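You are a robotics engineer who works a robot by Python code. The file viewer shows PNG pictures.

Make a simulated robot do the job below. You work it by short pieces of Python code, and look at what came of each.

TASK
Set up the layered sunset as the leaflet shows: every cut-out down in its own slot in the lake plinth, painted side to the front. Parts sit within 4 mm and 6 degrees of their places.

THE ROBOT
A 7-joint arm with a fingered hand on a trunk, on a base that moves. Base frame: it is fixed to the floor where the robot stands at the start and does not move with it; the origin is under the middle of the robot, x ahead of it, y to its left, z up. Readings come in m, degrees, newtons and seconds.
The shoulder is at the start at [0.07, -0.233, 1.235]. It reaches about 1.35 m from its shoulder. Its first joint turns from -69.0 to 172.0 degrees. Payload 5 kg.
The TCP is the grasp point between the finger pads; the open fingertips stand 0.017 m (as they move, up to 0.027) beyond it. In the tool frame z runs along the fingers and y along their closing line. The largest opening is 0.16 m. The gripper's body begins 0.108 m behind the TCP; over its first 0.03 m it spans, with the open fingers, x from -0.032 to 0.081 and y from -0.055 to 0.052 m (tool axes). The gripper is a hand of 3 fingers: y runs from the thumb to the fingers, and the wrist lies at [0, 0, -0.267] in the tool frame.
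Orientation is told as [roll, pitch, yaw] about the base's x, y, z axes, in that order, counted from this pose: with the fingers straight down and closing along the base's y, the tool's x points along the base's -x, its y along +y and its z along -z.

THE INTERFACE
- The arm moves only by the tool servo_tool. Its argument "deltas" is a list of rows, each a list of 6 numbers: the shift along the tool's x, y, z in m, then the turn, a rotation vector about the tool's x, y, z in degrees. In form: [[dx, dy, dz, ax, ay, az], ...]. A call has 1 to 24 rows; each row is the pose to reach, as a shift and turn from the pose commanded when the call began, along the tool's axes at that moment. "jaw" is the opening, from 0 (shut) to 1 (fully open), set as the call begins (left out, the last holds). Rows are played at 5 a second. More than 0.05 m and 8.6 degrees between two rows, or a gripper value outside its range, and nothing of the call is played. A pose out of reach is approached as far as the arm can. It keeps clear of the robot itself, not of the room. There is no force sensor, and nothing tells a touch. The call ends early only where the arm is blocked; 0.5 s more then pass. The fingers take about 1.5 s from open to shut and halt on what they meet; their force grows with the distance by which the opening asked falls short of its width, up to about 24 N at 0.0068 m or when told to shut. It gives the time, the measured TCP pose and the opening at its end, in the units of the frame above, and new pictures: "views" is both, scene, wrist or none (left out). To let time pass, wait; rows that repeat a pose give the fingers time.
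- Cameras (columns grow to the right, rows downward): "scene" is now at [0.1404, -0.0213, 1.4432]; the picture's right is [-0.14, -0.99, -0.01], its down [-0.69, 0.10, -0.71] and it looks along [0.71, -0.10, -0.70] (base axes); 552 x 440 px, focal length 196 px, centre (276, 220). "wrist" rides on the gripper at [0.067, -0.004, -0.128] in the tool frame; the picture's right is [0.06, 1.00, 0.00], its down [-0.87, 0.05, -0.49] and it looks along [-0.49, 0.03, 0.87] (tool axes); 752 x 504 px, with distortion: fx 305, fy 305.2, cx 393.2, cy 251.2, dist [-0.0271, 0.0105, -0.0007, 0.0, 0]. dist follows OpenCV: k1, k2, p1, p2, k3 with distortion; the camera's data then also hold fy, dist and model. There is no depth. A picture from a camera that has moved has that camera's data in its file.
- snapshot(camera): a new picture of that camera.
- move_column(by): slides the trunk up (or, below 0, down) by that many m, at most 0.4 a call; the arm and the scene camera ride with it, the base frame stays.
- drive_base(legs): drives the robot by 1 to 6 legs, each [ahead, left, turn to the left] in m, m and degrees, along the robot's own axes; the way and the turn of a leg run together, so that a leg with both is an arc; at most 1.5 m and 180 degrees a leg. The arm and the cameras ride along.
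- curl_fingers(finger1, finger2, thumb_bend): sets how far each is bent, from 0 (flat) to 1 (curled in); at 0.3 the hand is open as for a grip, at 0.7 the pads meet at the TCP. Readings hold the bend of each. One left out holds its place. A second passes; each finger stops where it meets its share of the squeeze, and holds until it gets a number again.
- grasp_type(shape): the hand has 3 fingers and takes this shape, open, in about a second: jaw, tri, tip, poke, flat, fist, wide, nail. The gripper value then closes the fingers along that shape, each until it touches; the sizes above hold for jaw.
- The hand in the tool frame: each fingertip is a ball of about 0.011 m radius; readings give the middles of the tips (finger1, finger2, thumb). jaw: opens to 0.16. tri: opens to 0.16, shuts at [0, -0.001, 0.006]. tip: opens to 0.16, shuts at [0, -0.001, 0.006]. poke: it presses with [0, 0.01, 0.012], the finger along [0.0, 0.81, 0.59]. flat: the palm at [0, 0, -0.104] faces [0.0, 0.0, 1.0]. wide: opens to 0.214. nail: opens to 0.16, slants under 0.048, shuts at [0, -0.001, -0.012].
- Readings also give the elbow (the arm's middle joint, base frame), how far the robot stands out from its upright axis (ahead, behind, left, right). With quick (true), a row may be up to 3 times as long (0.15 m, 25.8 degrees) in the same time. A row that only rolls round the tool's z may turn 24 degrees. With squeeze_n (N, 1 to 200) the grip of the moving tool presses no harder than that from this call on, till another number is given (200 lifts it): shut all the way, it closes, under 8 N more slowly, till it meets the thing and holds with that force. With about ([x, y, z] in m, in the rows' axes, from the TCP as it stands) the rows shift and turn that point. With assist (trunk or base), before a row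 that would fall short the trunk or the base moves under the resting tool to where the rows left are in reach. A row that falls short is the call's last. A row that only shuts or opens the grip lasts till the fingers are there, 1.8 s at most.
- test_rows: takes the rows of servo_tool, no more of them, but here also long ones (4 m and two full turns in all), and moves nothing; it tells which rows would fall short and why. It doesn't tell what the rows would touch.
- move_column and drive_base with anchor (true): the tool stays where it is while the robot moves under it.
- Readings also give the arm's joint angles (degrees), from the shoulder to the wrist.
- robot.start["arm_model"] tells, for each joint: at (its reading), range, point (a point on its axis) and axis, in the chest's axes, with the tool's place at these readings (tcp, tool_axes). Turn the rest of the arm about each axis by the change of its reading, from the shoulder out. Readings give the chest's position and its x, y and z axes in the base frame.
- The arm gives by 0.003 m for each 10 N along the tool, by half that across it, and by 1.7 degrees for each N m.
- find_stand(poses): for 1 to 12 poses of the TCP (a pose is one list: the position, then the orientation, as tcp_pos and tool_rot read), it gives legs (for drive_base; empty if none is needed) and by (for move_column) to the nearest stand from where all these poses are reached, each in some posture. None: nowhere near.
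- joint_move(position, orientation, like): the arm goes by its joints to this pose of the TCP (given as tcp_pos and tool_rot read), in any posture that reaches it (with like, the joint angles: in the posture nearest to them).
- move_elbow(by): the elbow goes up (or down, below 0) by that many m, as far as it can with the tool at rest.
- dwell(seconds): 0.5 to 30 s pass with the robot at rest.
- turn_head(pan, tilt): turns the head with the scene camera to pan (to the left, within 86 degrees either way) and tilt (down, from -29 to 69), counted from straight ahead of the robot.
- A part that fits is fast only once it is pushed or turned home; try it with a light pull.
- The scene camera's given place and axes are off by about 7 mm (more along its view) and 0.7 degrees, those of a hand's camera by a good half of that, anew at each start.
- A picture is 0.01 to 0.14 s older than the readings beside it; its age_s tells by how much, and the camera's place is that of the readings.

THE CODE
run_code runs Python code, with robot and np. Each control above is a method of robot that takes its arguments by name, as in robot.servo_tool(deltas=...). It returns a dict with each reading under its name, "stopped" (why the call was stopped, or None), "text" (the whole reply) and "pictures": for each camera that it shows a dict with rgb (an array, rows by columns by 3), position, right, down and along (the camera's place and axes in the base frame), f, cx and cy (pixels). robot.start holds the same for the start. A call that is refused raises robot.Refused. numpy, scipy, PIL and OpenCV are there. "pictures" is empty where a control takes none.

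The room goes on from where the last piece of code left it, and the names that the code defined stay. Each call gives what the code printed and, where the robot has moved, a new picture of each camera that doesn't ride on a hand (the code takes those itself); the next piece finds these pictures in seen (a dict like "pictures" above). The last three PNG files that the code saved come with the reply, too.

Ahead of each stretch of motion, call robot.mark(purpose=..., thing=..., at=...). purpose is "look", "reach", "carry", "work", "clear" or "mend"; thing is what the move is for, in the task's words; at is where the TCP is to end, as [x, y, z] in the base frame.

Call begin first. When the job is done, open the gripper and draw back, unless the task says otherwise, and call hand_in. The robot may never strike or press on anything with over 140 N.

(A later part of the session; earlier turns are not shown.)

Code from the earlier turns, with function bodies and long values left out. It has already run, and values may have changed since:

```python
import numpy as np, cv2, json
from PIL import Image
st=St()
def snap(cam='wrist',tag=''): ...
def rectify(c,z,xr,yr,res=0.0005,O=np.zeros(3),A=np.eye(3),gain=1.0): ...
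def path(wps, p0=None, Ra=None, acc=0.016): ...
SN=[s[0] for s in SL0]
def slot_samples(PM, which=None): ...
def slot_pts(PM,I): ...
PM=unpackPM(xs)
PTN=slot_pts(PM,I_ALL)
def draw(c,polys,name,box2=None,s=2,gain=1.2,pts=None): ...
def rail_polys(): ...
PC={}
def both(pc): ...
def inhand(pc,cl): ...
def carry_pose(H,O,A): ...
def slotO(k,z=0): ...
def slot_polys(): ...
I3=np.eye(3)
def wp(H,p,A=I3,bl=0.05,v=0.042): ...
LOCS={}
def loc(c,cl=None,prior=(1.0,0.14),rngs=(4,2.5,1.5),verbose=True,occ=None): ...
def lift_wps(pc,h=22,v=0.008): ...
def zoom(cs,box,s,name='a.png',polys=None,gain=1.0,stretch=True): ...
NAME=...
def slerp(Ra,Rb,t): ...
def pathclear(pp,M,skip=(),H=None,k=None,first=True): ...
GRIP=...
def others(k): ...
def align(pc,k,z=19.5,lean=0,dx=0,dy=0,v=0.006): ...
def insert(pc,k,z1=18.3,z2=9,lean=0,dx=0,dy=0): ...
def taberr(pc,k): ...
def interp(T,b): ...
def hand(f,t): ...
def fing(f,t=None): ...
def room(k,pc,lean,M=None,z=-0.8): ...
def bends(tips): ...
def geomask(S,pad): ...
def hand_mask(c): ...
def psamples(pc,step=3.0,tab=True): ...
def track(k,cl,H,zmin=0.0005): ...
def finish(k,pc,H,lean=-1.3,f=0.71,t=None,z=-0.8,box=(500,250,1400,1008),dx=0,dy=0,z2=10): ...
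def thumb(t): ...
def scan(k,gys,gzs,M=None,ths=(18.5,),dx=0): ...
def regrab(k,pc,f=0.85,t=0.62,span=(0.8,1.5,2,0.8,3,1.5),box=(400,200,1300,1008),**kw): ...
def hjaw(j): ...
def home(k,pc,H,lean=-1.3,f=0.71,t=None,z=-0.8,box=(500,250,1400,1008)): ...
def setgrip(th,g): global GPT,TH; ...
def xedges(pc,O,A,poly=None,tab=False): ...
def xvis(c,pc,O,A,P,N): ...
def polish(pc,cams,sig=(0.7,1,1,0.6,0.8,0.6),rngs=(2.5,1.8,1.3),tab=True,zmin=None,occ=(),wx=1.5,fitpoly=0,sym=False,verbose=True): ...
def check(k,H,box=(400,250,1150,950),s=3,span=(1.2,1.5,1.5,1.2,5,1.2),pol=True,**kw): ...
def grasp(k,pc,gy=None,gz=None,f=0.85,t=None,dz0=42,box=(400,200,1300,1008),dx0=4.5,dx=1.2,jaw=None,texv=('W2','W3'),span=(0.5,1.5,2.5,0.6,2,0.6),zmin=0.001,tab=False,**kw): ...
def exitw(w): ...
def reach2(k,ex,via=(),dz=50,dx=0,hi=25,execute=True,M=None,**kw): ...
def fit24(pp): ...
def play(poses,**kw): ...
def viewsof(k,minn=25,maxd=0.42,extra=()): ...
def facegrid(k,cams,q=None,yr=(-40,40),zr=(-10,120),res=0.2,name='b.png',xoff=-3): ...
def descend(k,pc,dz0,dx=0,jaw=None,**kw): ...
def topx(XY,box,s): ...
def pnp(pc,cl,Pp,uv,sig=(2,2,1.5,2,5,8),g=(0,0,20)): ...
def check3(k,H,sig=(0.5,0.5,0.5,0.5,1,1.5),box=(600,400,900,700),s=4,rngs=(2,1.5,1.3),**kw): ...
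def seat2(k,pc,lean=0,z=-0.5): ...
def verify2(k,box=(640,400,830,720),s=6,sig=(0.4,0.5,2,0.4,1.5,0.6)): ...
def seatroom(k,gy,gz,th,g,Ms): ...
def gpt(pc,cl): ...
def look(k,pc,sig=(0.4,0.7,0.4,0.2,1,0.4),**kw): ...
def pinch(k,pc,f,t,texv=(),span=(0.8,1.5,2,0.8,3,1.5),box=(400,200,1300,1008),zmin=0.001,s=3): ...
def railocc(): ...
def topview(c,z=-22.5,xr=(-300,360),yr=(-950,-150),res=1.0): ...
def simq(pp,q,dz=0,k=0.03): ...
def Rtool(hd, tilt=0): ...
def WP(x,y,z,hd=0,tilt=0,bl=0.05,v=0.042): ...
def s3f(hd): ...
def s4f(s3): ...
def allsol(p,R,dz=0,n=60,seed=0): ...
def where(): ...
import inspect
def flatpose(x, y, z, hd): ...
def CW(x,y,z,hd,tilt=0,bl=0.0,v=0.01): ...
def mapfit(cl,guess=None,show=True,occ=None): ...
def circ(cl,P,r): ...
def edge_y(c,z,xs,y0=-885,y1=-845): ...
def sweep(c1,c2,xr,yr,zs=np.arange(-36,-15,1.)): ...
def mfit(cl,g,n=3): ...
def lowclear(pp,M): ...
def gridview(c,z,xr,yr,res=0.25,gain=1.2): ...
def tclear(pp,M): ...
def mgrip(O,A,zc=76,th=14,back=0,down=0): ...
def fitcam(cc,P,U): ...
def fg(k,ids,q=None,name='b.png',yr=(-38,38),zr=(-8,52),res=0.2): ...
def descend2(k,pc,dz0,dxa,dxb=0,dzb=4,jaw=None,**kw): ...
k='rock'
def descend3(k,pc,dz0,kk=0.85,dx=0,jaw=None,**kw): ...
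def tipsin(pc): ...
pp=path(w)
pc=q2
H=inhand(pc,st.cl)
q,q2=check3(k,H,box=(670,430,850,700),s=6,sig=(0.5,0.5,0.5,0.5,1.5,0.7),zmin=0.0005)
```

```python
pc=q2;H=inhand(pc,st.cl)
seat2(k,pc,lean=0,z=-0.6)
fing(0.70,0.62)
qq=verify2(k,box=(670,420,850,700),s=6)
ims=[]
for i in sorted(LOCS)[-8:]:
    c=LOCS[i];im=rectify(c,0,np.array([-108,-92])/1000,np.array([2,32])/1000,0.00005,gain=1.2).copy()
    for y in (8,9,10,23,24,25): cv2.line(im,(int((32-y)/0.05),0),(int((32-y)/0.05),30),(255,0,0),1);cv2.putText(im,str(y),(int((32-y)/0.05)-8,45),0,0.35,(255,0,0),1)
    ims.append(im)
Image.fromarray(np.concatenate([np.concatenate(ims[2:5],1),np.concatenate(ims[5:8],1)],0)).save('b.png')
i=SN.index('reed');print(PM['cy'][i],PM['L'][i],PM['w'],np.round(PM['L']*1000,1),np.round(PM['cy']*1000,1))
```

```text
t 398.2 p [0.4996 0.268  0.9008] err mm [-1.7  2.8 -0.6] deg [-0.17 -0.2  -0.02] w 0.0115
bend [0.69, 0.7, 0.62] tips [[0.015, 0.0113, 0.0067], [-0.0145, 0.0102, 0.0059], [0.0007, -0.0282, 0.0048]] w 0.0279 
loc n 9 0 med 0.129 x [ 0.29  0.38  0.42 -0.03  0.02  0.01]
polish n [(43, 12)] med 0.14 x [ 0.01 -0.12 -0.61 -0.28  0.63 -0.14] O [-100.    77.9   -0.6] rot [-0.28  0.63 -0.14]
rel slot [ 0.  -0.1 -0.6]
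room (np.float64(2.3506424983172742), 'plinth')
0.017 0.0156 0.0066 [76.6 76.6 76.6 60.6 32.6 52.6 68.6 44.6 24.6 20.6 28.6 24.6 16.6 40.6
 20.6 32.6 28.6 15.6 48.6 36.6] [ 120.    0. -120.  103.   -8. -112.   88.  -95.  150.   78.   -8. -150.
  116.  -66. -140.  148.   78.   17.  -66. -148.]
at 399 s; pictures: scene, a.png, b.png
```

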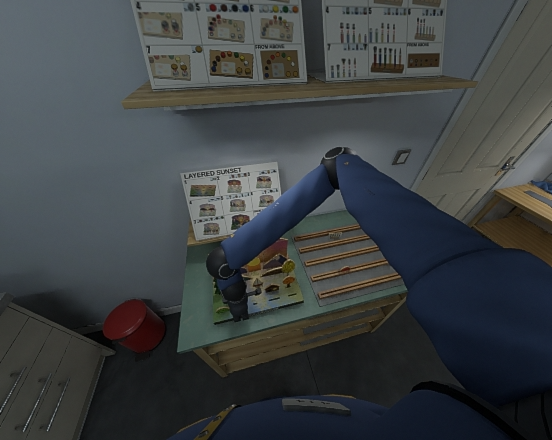

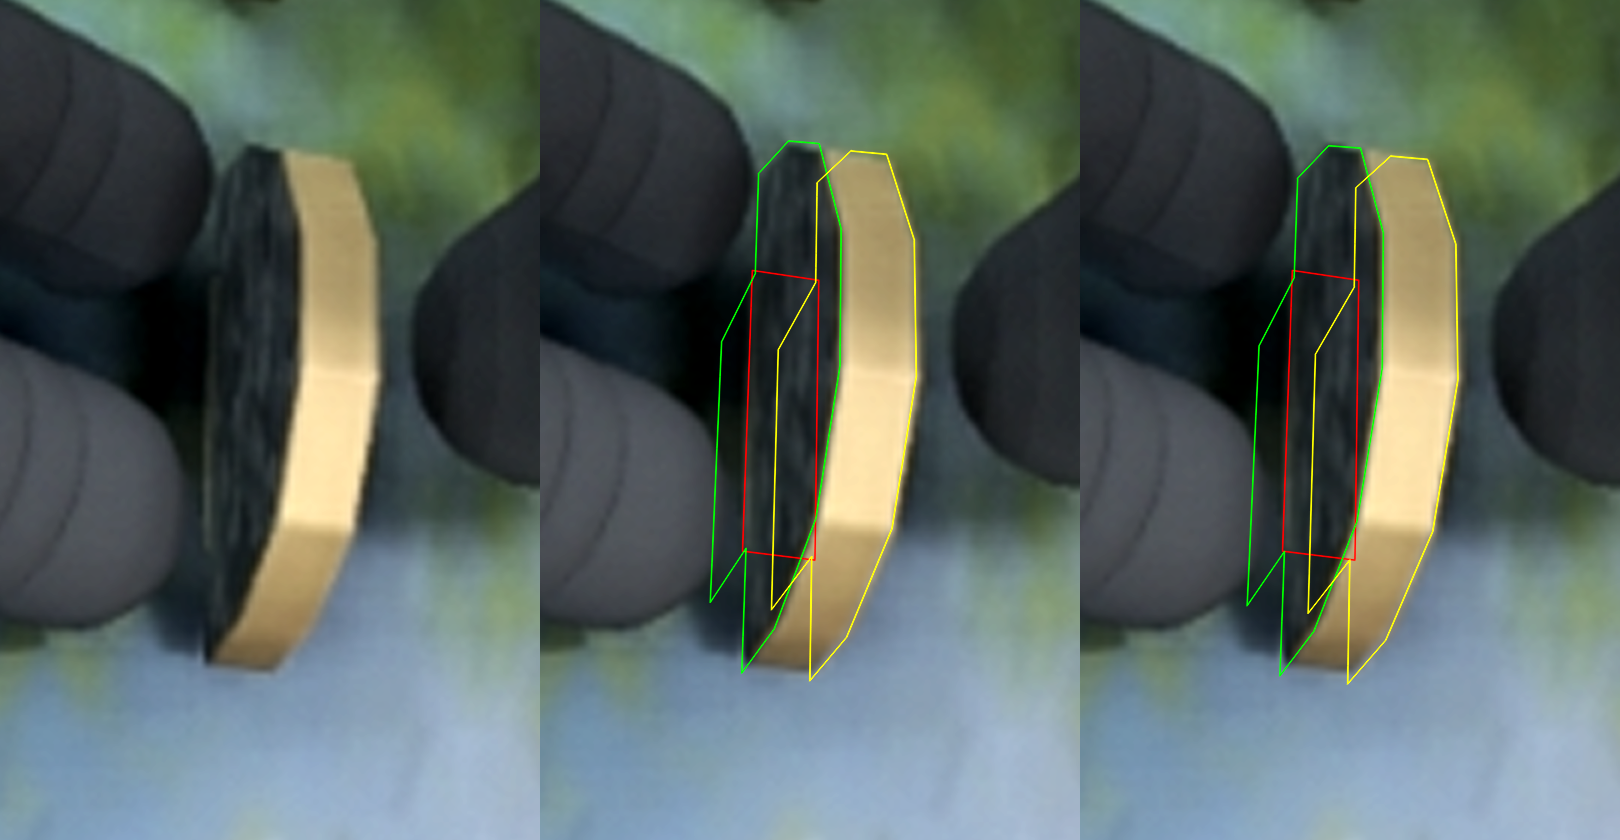

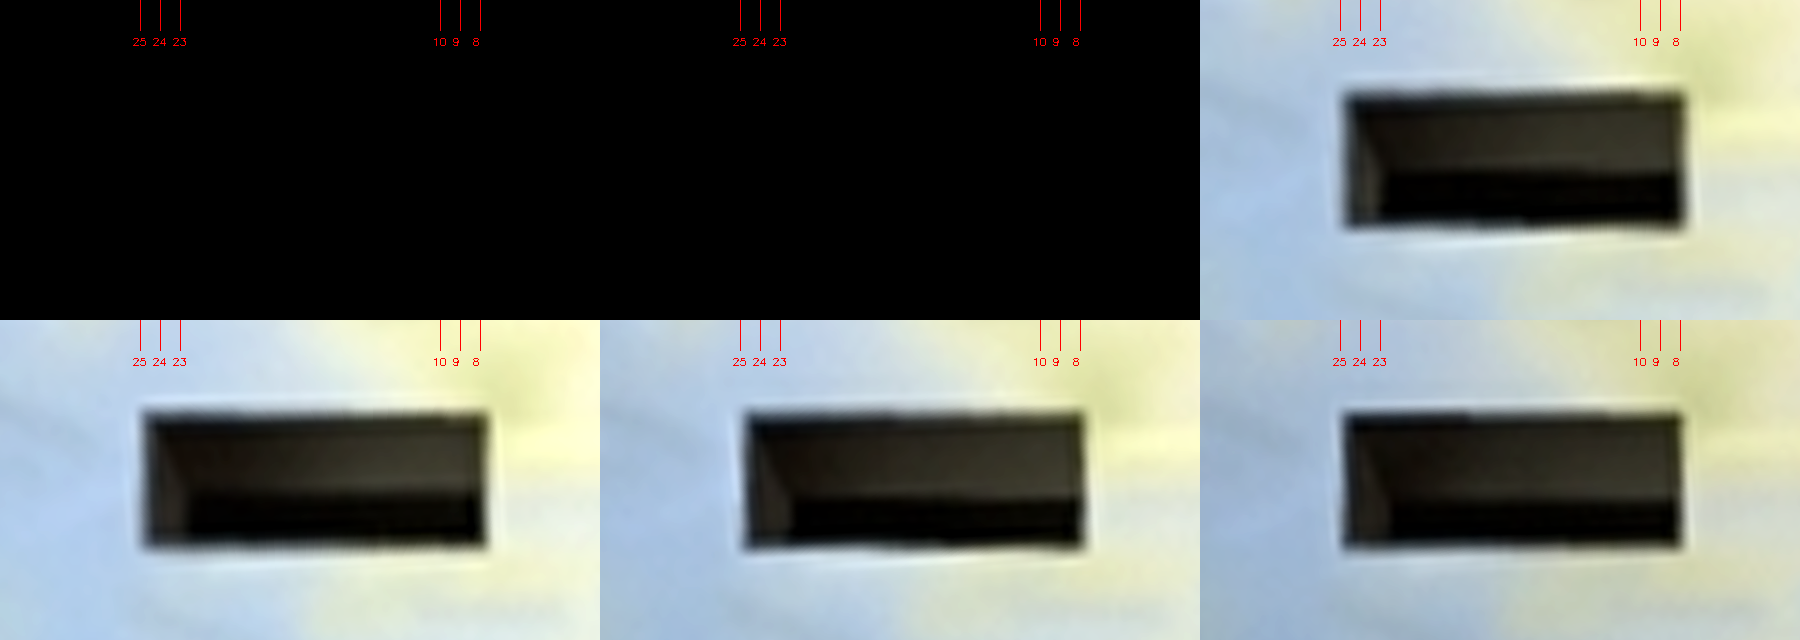

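```python
n0=len(PTN[0]);old=slot_pts(PM,slot_samples(PM));print(n0,len(old[0]),np.abs(old[0]-PTN[0]).max() if len(old[0])==n0 else None)
i=SN.index('reed');PM['cy'][i]=0.016;PM['L'][i]=0.0166;PC['reed']['L']=16
PTN=slot_pts(PM,slot_samples(PM))
k='reed';setgrip(10,(-8.3,3.6));GRIP[k]=(0,30)
HOPEN=hand(0.695,0.62)
seatroom(k,0,30,10,(-8.3,3.6),[hand(0.74,0.67),HOPEN])
ex=[(0,0,30,0.01,0.012),(-28,-25,50,0.025,0.03)]
pp=reach2(k,ex,via=[(-135,-170,88,1),(-100,-430,100,1)],dz=40,hi=18,execute=False)
```

```text
432 432 0.0
reed 0 30 10 seat ['18.2 rock', '13.6 plinth'] pick ['17.8 rail4', '11.6 rail4']
hand  0:5rock 1:6rock 2:13rock 23:18reed
24 every row is in reach
fingertips at the
at 399 s; pictures: scene
```

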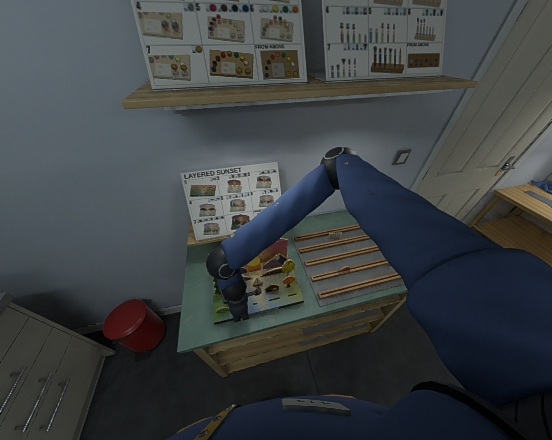

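```python
pp=reach2(k,ex,via=[(-135,-170,88,1),(-100,-430,100,1)],dz=40,hi=18,execute=True)
c=snap();cl=loc(c,occ=others(k)+[PC[k]]);st.cl=cl
oldv=[i for i in LOCS if abs(LOCS[i]['position'][1]+0.765)<0.02 and abs(LOCS[i]['position'][0]+0.16)<0.03 and i>130];print(oldv)
pc=polish(dict(PC[k]),[cl]+[LOCS[i] for i in oldv],(0.5,0.7,0.3,0.4,1,0.5),zmin=0.001,tab=False,fitpoly=0.6,sym=True);st.pre=(cl,pc);print(np.round(pc['poly'],1).tolist())
PC[k]=dict(pc)
draw(cl,rail_polys()+both(pc),'a.png',(500,350,1100,800),s=4)
Image.fromarray(fg(k,oldv+[127],pc,res=0.15,yr=(-28,28))).save('b.png')
```

```text
hand  0:5rock 1:6rock 2:13rock 23:18reed
24 
t 405.2 p [ 0.64   -0.5299  0.9458] err mm [-2.3  2.  -1.9] deg [-0.06  0.01  0.08] w 0.0276
loc n 0 469 med 0.072 x [ 0.57  0.02  0.18 -0.01 -0.06  0.11]
[140, 141, 142, 143]
polish n [(45, 12), (44, 10), (43, 9), (44, 9), (44, 9)] med 0.15 x [ 0.39  0.37 -0.14 -0.53 -0.57  0.18] O [ -40.4 -733.4   -3.4] rot [ 0.16 -0.9   0.79]
[[12.3, 0.0], [19.8, 34.8], [8.0, 42.7], [-8.0, 42.7], [-19.8, 34.8], [-12.3, 0.0]]
at 405 s; pictures: scene, a.png, b.png
```

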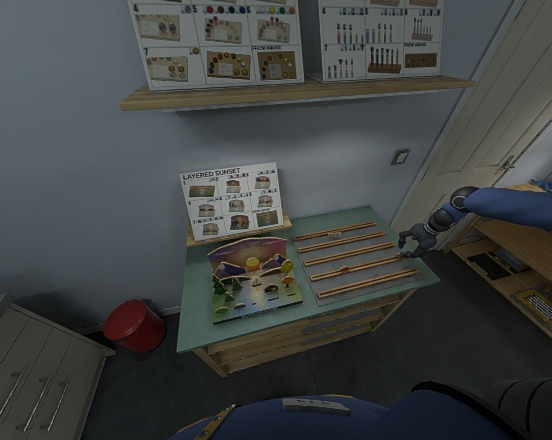

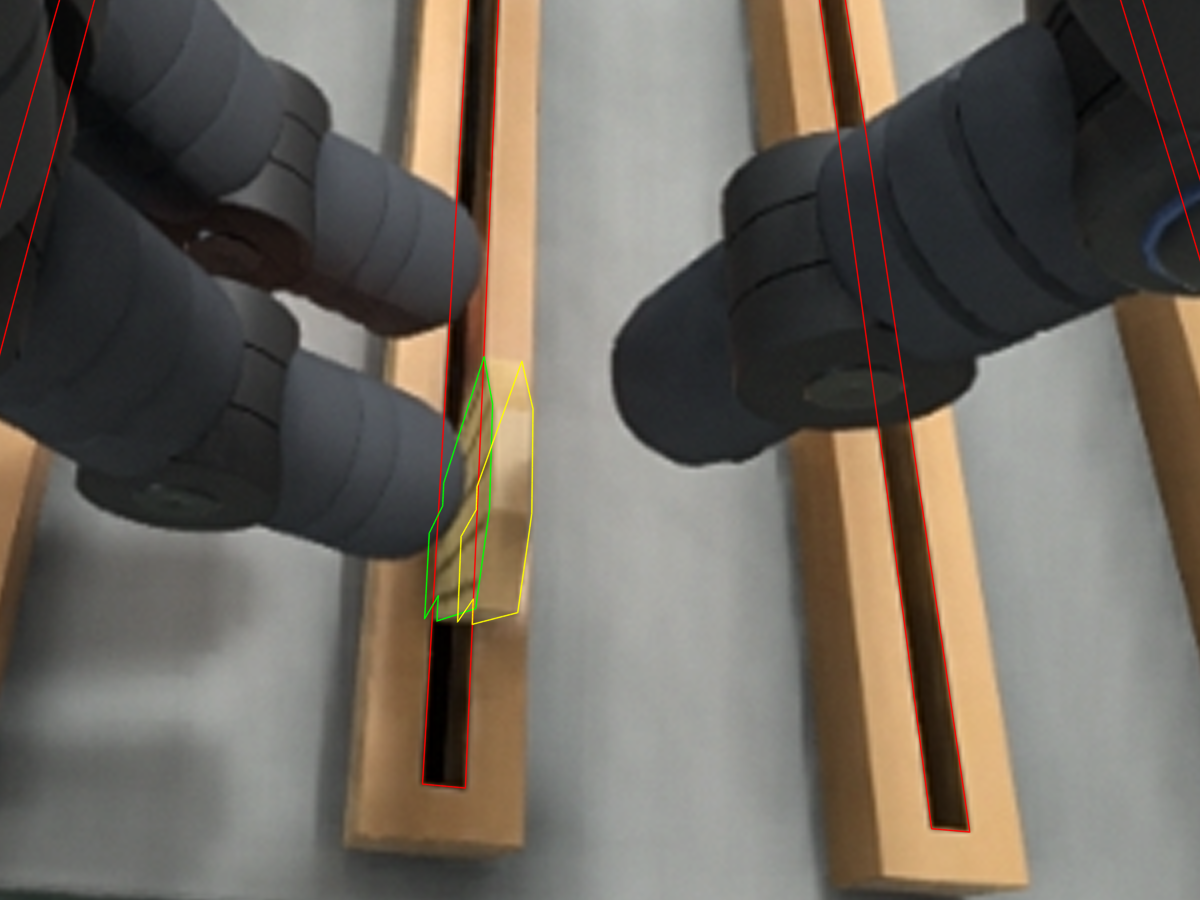

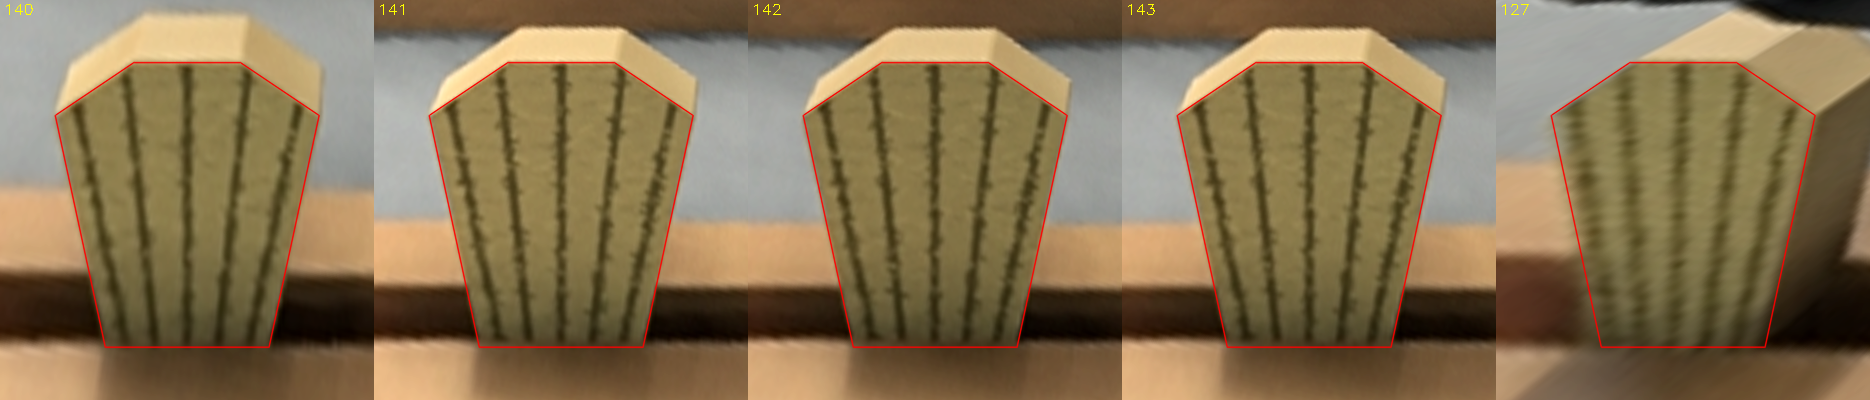

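```python
descend3(k,pc,30,kk=0.75)
pc=look(k,pc);tipsin(pc)
draw(st.cl,both(pc),'a.png',(500,350,1100,800),s=4)
```

```text
offset mm [ 1.6 -1.7  1.4] deg [ 0.1  -0.01  0.04]
t 406.6 p [ 0.6448 -0.5316  0.9074] err mm [ 0.8  0.9 -1.5] deg [ 0.25  0.15 -0.13] w 0.0276
loc n 0 344 med 0.08 x [ 1.2   0.45 -0.77 -0.02  0.06  0.15]
polish n [(51, 11)] med 0.21 x [-0.24  0.15 -0.16  0.03  0.47 -0.12] O [ -40.6 -733.3   -3.6] rot [ 0.19 -0.43  0.67]
grip point in piece [ 0.8  0.1 29.3] piece rot in hand [-0.33  0.22  0.09]
tips in piece [[-17.9, -14.8, 22.7], [-16.9, 14.7, 23.9], [20.4, 0.5, 31.3]]
at 407 s; pictures: scene, a.png
```

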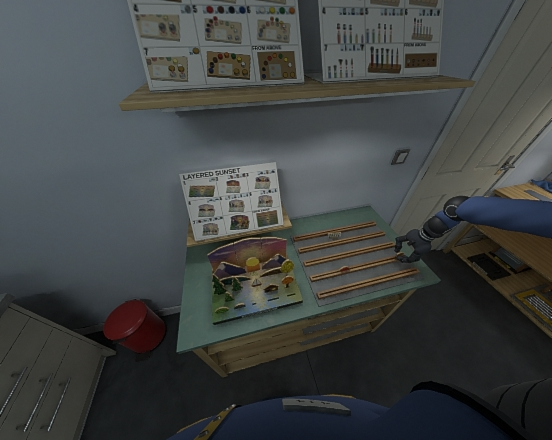

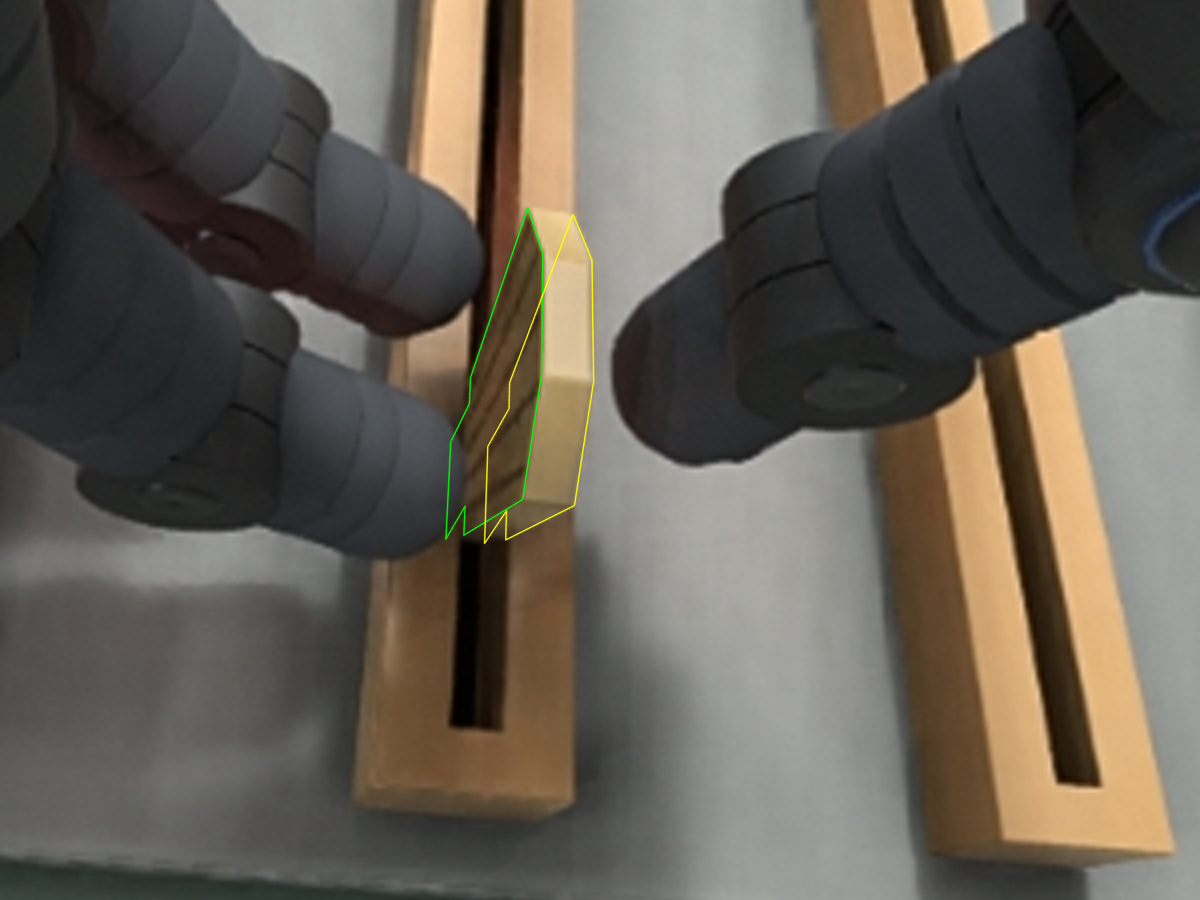

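```python
pc,H=pinch(k,pc,0.78,0.675,texv=(),box=(500,350,1100,800),s=4,span=(1,0.7,0.7,0.6,4,1.5));tipsin(pc)
zoom([st.cl,st.cl],(670,430,850,680),8,'a.png',polys=[[],both(pc)])
HSHUT=hand(0.74,0.67)
def carrypath(k,pc,H,via,dx=-2,zh=25,zpre=48,lift=24,A=I3):
    w=lift_wps(pc,lift);w=[(w[0][0],w[0][1],0.004,w[0][3])]+[wp(H,v[:3],slerp(pc['A'],A,v[3]) if len(v)>3 else A,bl=0.05) for v in via]+[wp(H,slotO(k)*1000+[dx-10,0,zpre],A,bl=0.025,v=0.035),wp(H,slotO(k)*1000+[dx,0,zh],A,v=0.015)]
    pp=path(w);print(len(pp));pathclear(pp,HSHUT,H=H,k=k);return pp
pp=carrypath(k,pc,H,[(-75,-640,58),(-135,-380,62),(-138,-130,55)])
```

```text
bend [0.73, 0.73, 0.68] tips [[0.0152, 0.0036, 0.0019], [-0.015, 0.0038, 0.0026], [0.0003, -0.0182, 0.0071]] w 0.0121 
loc n 0 350 med 0.07 x [ 1.14  0.47 -0.81 -0.02  0.05  0.14]
fit n [25] med 0.11 inl 0.96 x [-0.36 -0.29  0.94  0.39  0.23  0.19] sd [0.39 0.65 1.21 0.86 0.64 0.64]
coarse [-0.3  0.3  0.3  0.1  0.2 -0.4] score 4.62 next 0.00 O [ -41.2 -733.2   -1.6] rot [ 0.8  -0.53  0.47]
polish n [(24, 11)] med 0.16 x [ 0.11  0.07 -0.51 -0.58  0.06  0.09] O [ -41.1 -733.2   -2.1] rot [ 0.21 -0.47  0.56]
grip point in piece [ 1.8 -0.1 28.1] piece rot in hand [-0.3   0.25 -0.01]
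tips in piece [[-10.2, -15.3, 27.6], [-10.3, 14.9, 27.0], [12.1, -0.4, 26.4]]
25
hand  0:21rail4
piece 0:-3rail4 1:-3rail4 2:-1rail4 3:7rail4 4:15rail4 23:16plinth 24:5plinth
at 408 s; pictures: scene, a.png
```

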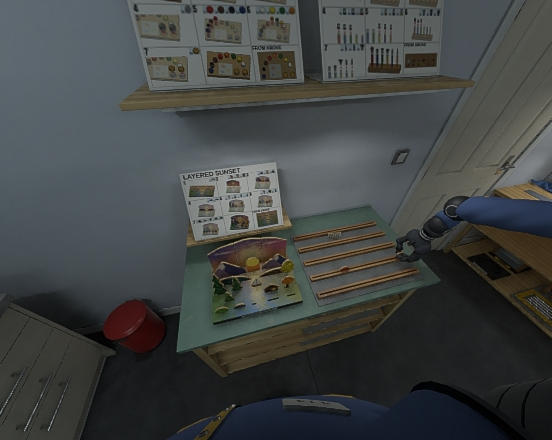

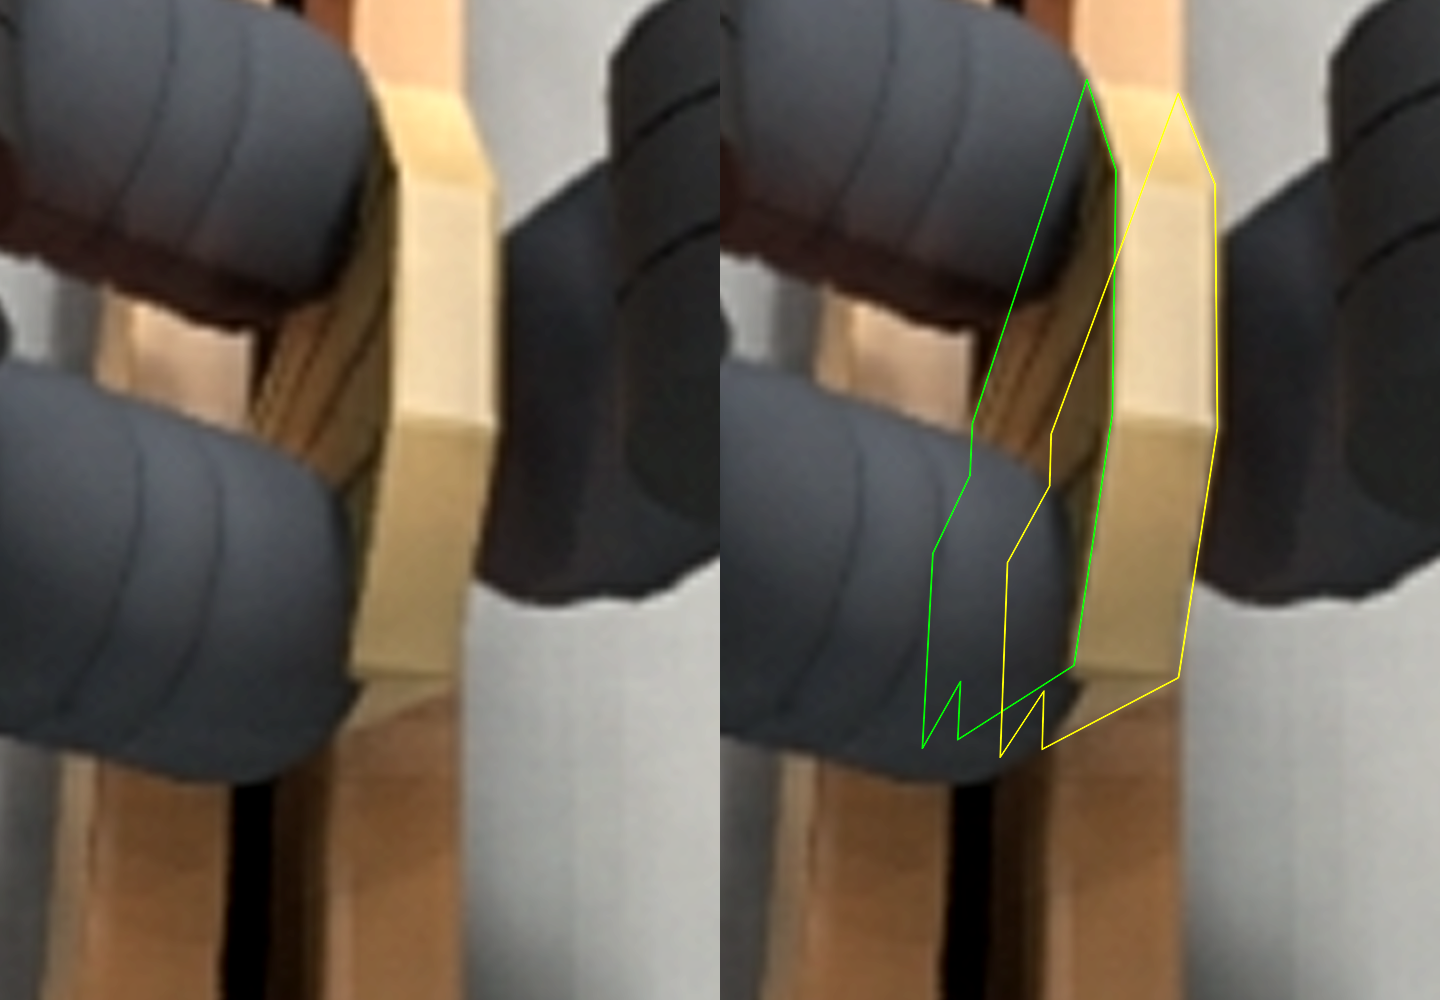

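```python
robot.mark(purpose='carry',thing=NAME[k],at=[float(x) for x in carry_pose(H,slotO(k),I3)[0]])
play(pp);print(st.last['bend'],st.last['fingertips'])
q,q2=check3(k,H,box=(660,430,850,700),s=6,sig=(0.8,0.5,0.5,0.6,4,1),rngs=(3,2,1.5,1.3))
draw(st.cl,slot_polys(),'b.png',s=2,pts=st.cl['mpts'])
```

```text
t 413.0 p [0.5035 0.212  0.9334] err mm [-2.8  3.3 -0.4] deg [-0.01  0.24 -0.01] w 0.012
[0.73, 0.73, 0.68] [[0.0143, 0.004, 0.0024], [-0.015, 0.0038, 0.0026], [-0.0006, -0.0179, 0.0048]]
loc n 23 0 med 0.058 x [-0.27 -0.86 -0.32  0.06  0.01 -0.05]
by grip O [-103.3   17.8   25.9] rot [0.   0.15 0.03]
tab corner errors [-3.4  1.8  9.9] [-3.4  1.8  9.9]
polish n [(27, 6)] med 0.08 x [ 0.68 -0.22  0.03 -0.23 -2.45 -0.7 ] O [-102.6   17.5   26. ] rot [-0.23 -2.31 -0.68]
grip point in piece [ 2.3  0.  28. ] piece rot in hand [-0.54 -2.2  -0.71]
tab corner errors [-1.9  1.5  9.9] [-2.1  1.5 10. ]
at 413 s; pictures: scene, a.png, b.png
```

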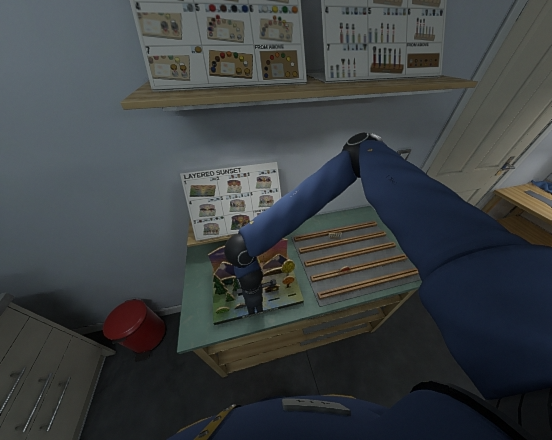

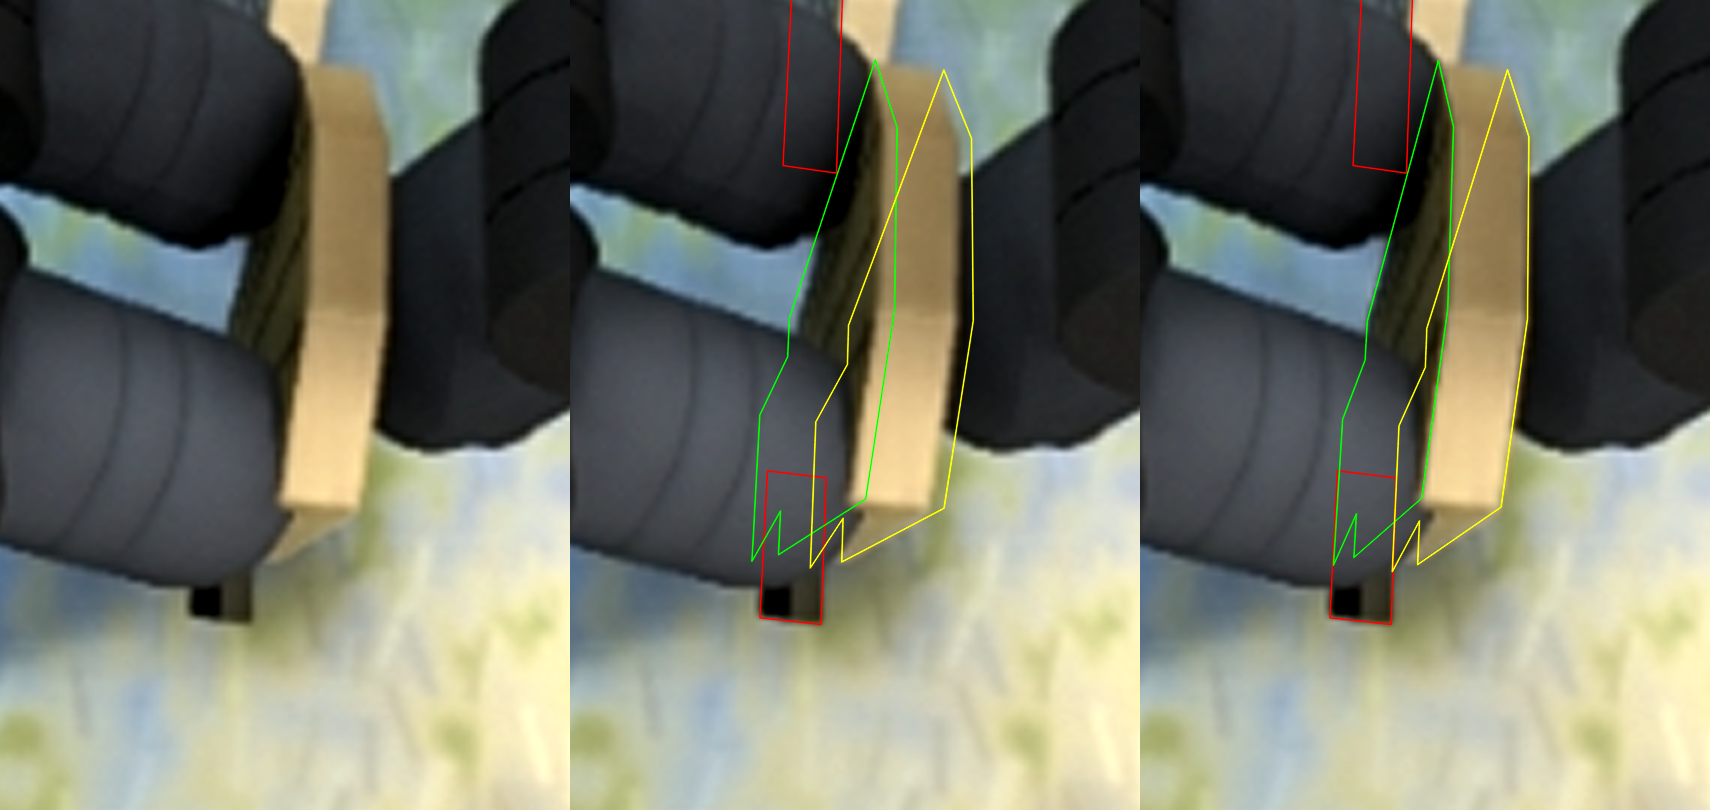

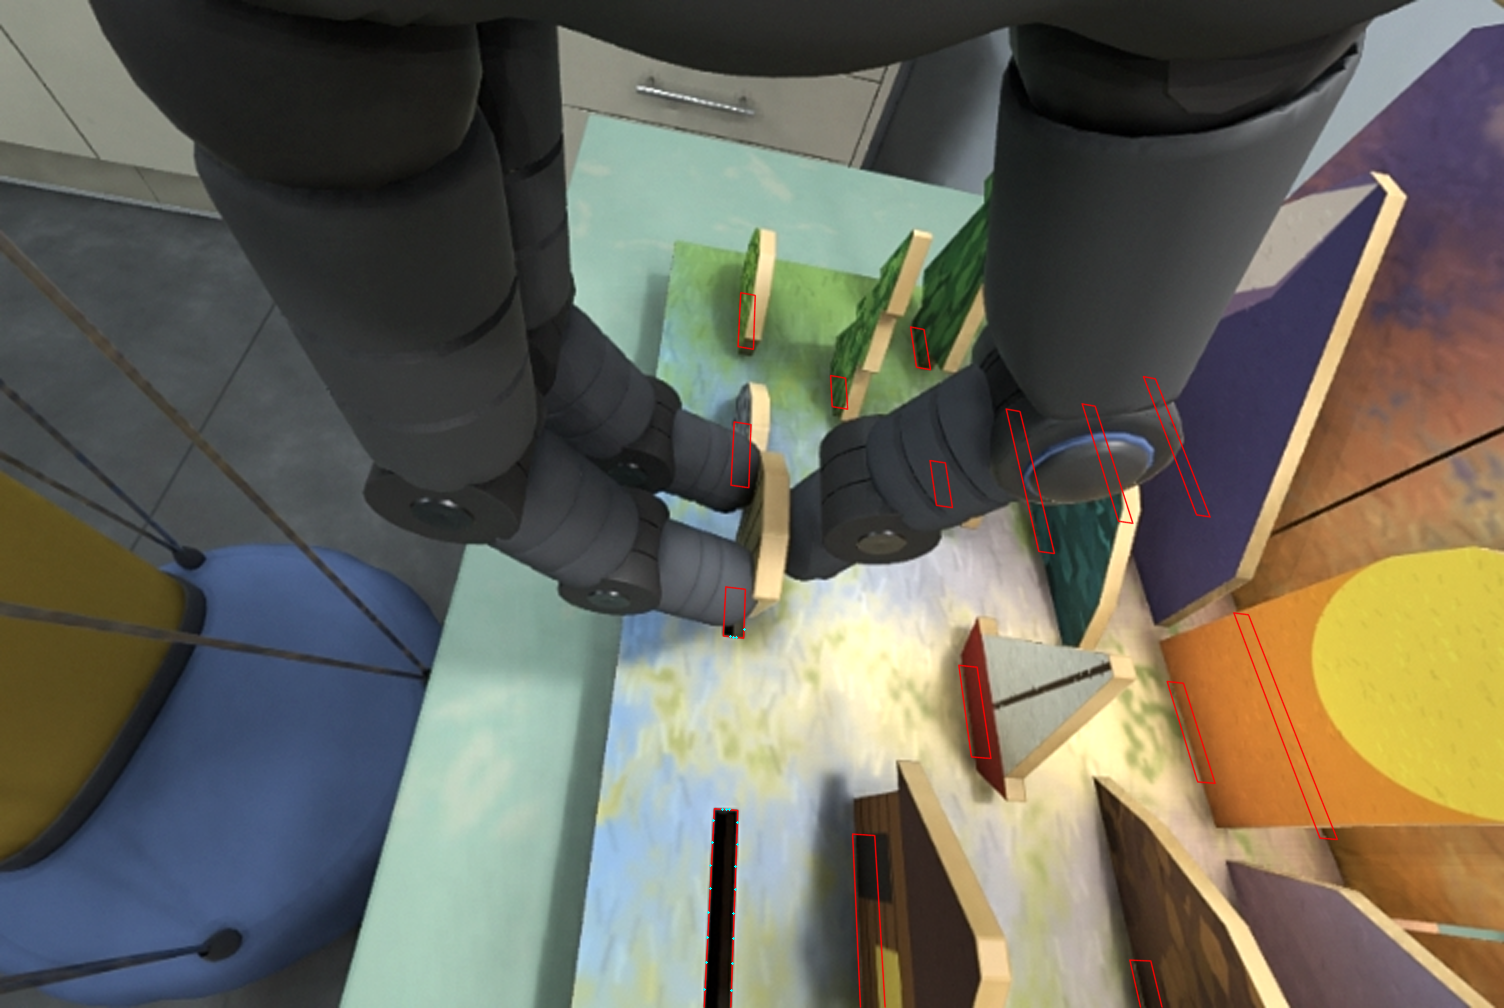

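```python
pc=q2;H=inhand(pc,st.cl)
align(pc,k,z=20.5,lean=0,dx=-0.4)
q,q2=check3(k,H,box=(660,430,850,700),s=6,sig=(0.3,0.2,0.2,0.2,1,0.5))
```

```text
t 414.4 p [0.5087 0.2083 0.9294] err mm [-1.2  0.9  0.8] deg [-0.03  0.03 -0.07] w 0.012
loc n 19 0 med 0.083 x [-0.77  0.    0.39 -0.01 -0.03 -0.03]
by grip O [-100.    15.2   20.8] rot [-0.01 -0.09 -0.15]
tab corner errors [ 0.1 -0.8  4.8] [ 0.  -0.8  4.8]
polish n [(27, 7)] med 0.11 x [ 0.05 -0.02  0.05 -0.01 -0.12  0.1 ] O [-99.9  15.2  20.9] rot [-0.03 -0.21 -0.05]
grip point in piece [ 2.3  0.1 27.9] piece rot in hand [-0.55 -2.33 -0.6 ]
tab corner errors [ 0.1 -0.8  4.9] [ 0.1 -0.8  4.9]
at 414 s; pictures: scene, a.png
```

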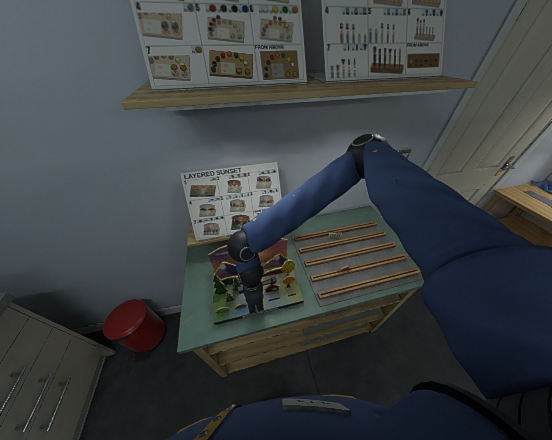

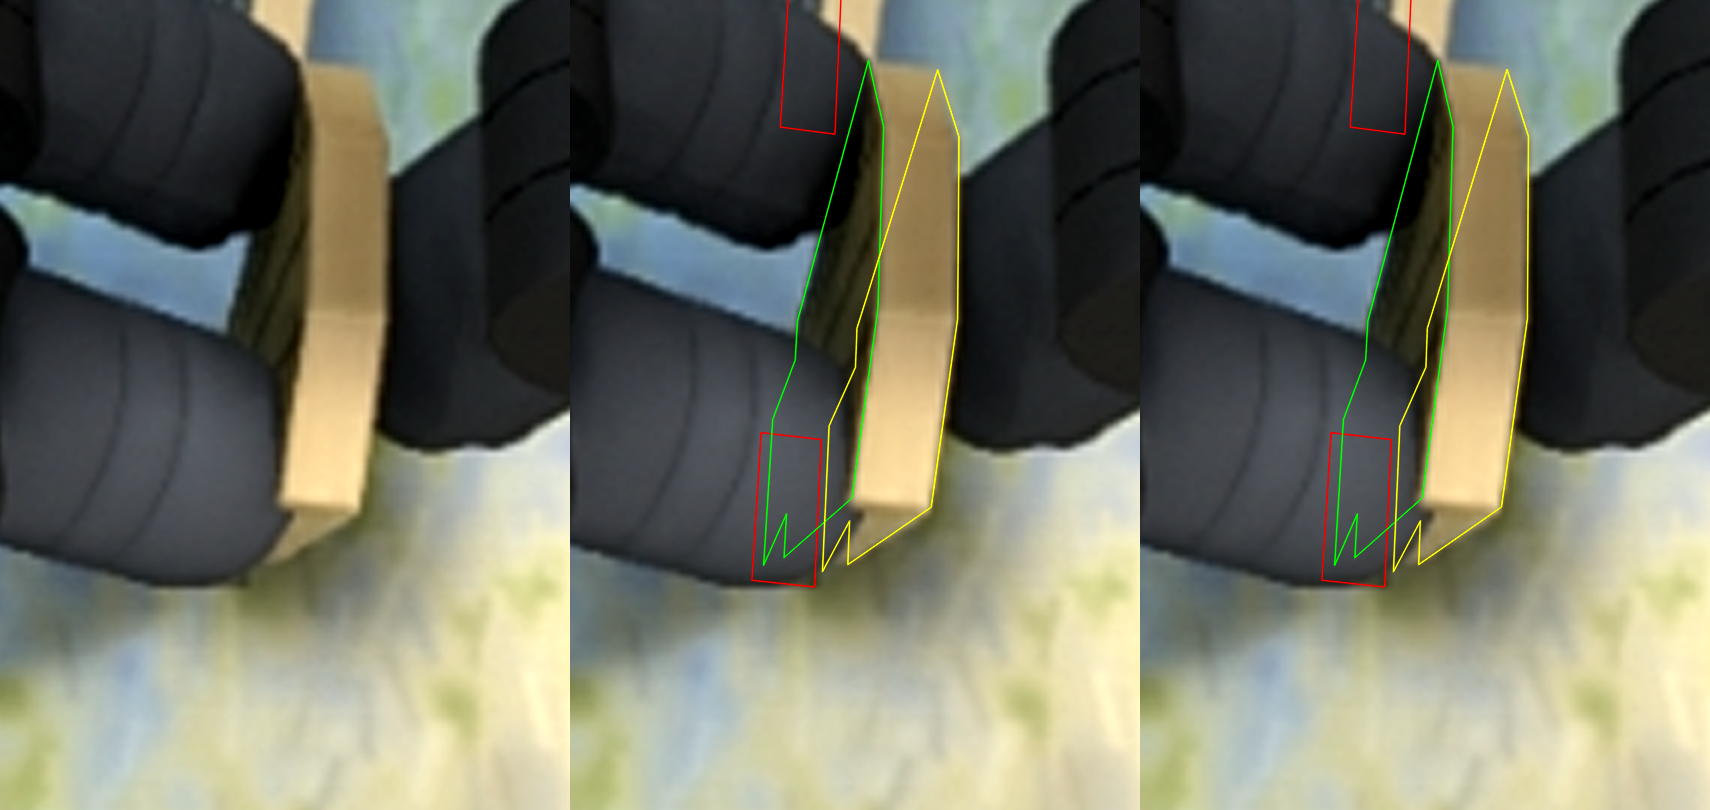

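```python
pc=q2;H=inhand(pc,st.cl)
insert(pc,k,z1=18.5,z2=10,lean=0,dx=0,dy=-0.2)
q,q2=check3(k,H,box=(660,430,850,700),s=6,sig=(0.5,0.5,0.5,0.5,1.5,0.7),zmin=0.0005)
```

```text
t 415.7 p [0.5076 0.2095 0.9183] err mm [-2.3  1.6  0.6] deg [-0.03 -0.18 -0.13] w 0.012
loc n 19 0 med 0.129 x [-0.72  0.6   0.77 -0.06 -0.03 -0.03]
by grip O [-100.3   15.8    8.6] rot [-0.08 -0.15 -0.01]
tab corner errors [-0.3 -0.2 -7.4] [-0.3 -0.2 -7.3]
polish n [(28, 8)] med 0.09 x [ 0.03 -0.12  0.17  0.06 -0.2  -0.04] O [-100.3   15.7    8.8] rot [-0.03 -0.36 -0.05]
grip point in piece [ 2.3  0.2 27.7] piece rot in hand [-0.49 -2.53 -0.64]
tab corner errors [-0.2 -0.3 -7.2] [-0.2 -0.3 -7.2]
at 416 s; pictures: scene, a.png
```

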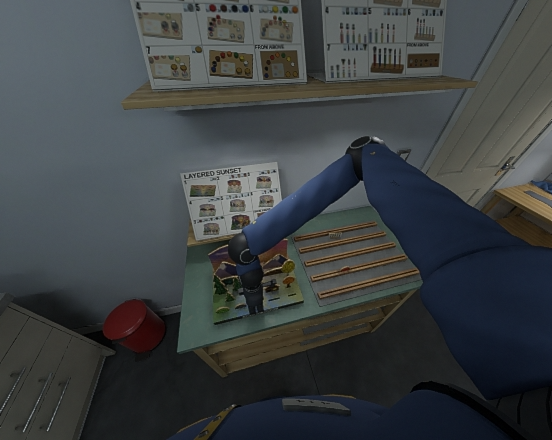

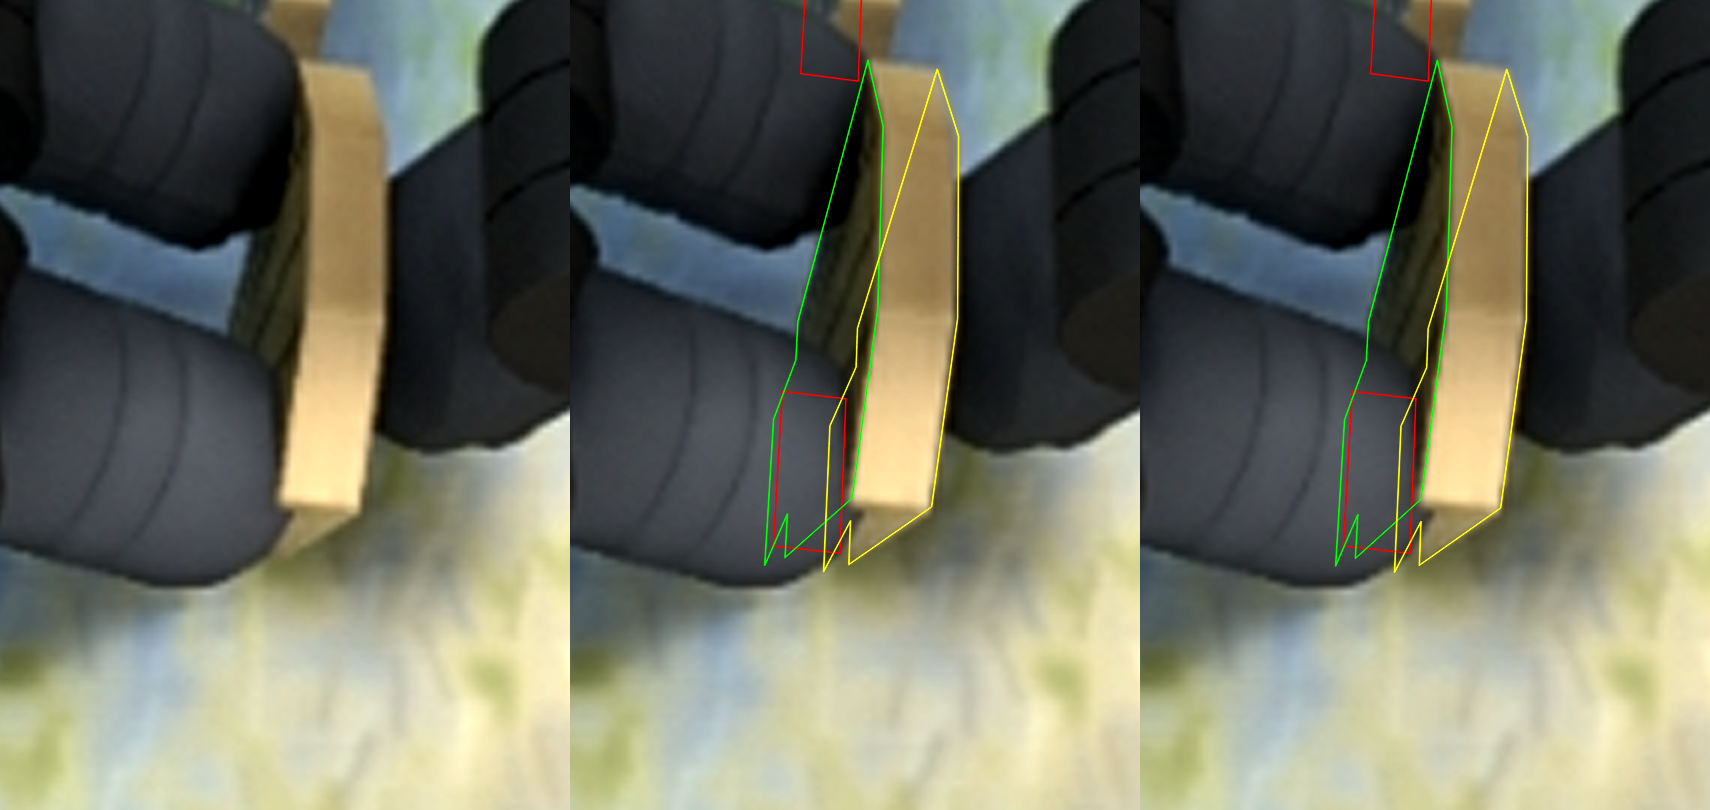

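```python
pc=q2;H=inhand(pc,st.cl)
seat2(k,pc,lean=0,z=-0.6)
fing(0.71,0.60)
qq=verify2(k,box=(670,420,850,700),s=6)
for gy in (0,10,14):
  for th in (16,19,22):
    seatroom('fence',gy,21.5,th,(-12.3,1.2),[hand(0.757,0.645),hand(0.71,0.60),hand(0.725,0.63)])
print(np.round(PC['cabin']['poly'],0).tolist())
```

```text
t 416.7 p [0.5093 0.2088 0.9085] err mm [-0.9  0.7  0.2] deg [ 0.21  0.09 -0.17] w 0.0121
bend [0.71, 0.71, 0.6] tips [[0.0146, 0.0079, 0.0044], [-0.0147, 0.0085, 0.0054], [-0.0003, -0.0321, 0.0053]] w 0.0279 
loc n 17 0 med 0.084 x [-0.72  0.44  0.39 -0.03 -0.04 -0.01]
polish n [(42, 11)] med 0.11 x [ 0.08 -0.34 -0.62  0.25  0.12  0.13] O [-99.9  15.7  -0.6] rot [0.25 0.12 0.13]
rel slot [ 0.1 -0.3 -0.6]
room (np.float64(12.522311504611782), 'plinth')
fence 0 21.5 16 seat ['4.4 cabin', '-0.1 cabin', '3.2 cabin'] pick ['11.8 rail2', '2.7 rail2', '5.9 rail2']
fence 0 21.5 19 seat ['6.9 cabin', '0.9 plinth', '4.0 plinth'] pick ['10.5 rail2', '1.6 rail2', '4.9 rail2']
fence 0 21.5 22 seat ['9.3 cabin', '-0.1 plinth', '3.1 plinth'] pick ['9.1 rail2', '0.5 rail2', '3.6 rail2']
fence 10 21.5 16 seat ['5.7 cabin', '1.2 cabin', '4.2 cabin'] pick ['12.2 rail2', '3.3 rail2', '6.6 rail2']
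fence 10 21.5 19 seat ['7.9 cabin', '0.9 plinth', '4.0 plinth'] pick ['10.7 rail2', '2.3 rail2', '5.2 rail2']
fence 10 21.5 22 seat ['10.0 cabin', '-0.1 plinth', '3.1 plinth'] pick ['9.1 rail2', '1.3 rail2', '3.7 rail2']
fence 14 21.5 16 seat ['6.6 cabin', '1.8 cabin', '4.8 plinth'] pick ['12.4 rail2', '3.6 rail2', '6.8 rail2']
fence 14 21.5 19 seat ['8.7 cabin', '0.9 plinth', '4.0 plinth'] pick ['10.7 rail2', '2.6 rail2', '5.3 rail2']
fence 14 21.5 22 seat ['10.1 plinth', '-0.1 plinth', '3.1 plinth'] pick ['9.1 rail2', '1.3 rail2', '3.9 rail2']
[[30.0, 0.0], [30.0, 30.0], [37.0, 30.0], [3.0, 58.0], [-3.0, 58.0], [-37.0, 30.0], [-30.0, 30.0], [-30.0, 0.0]]
at 418 s; pictures: scene, a.png
```

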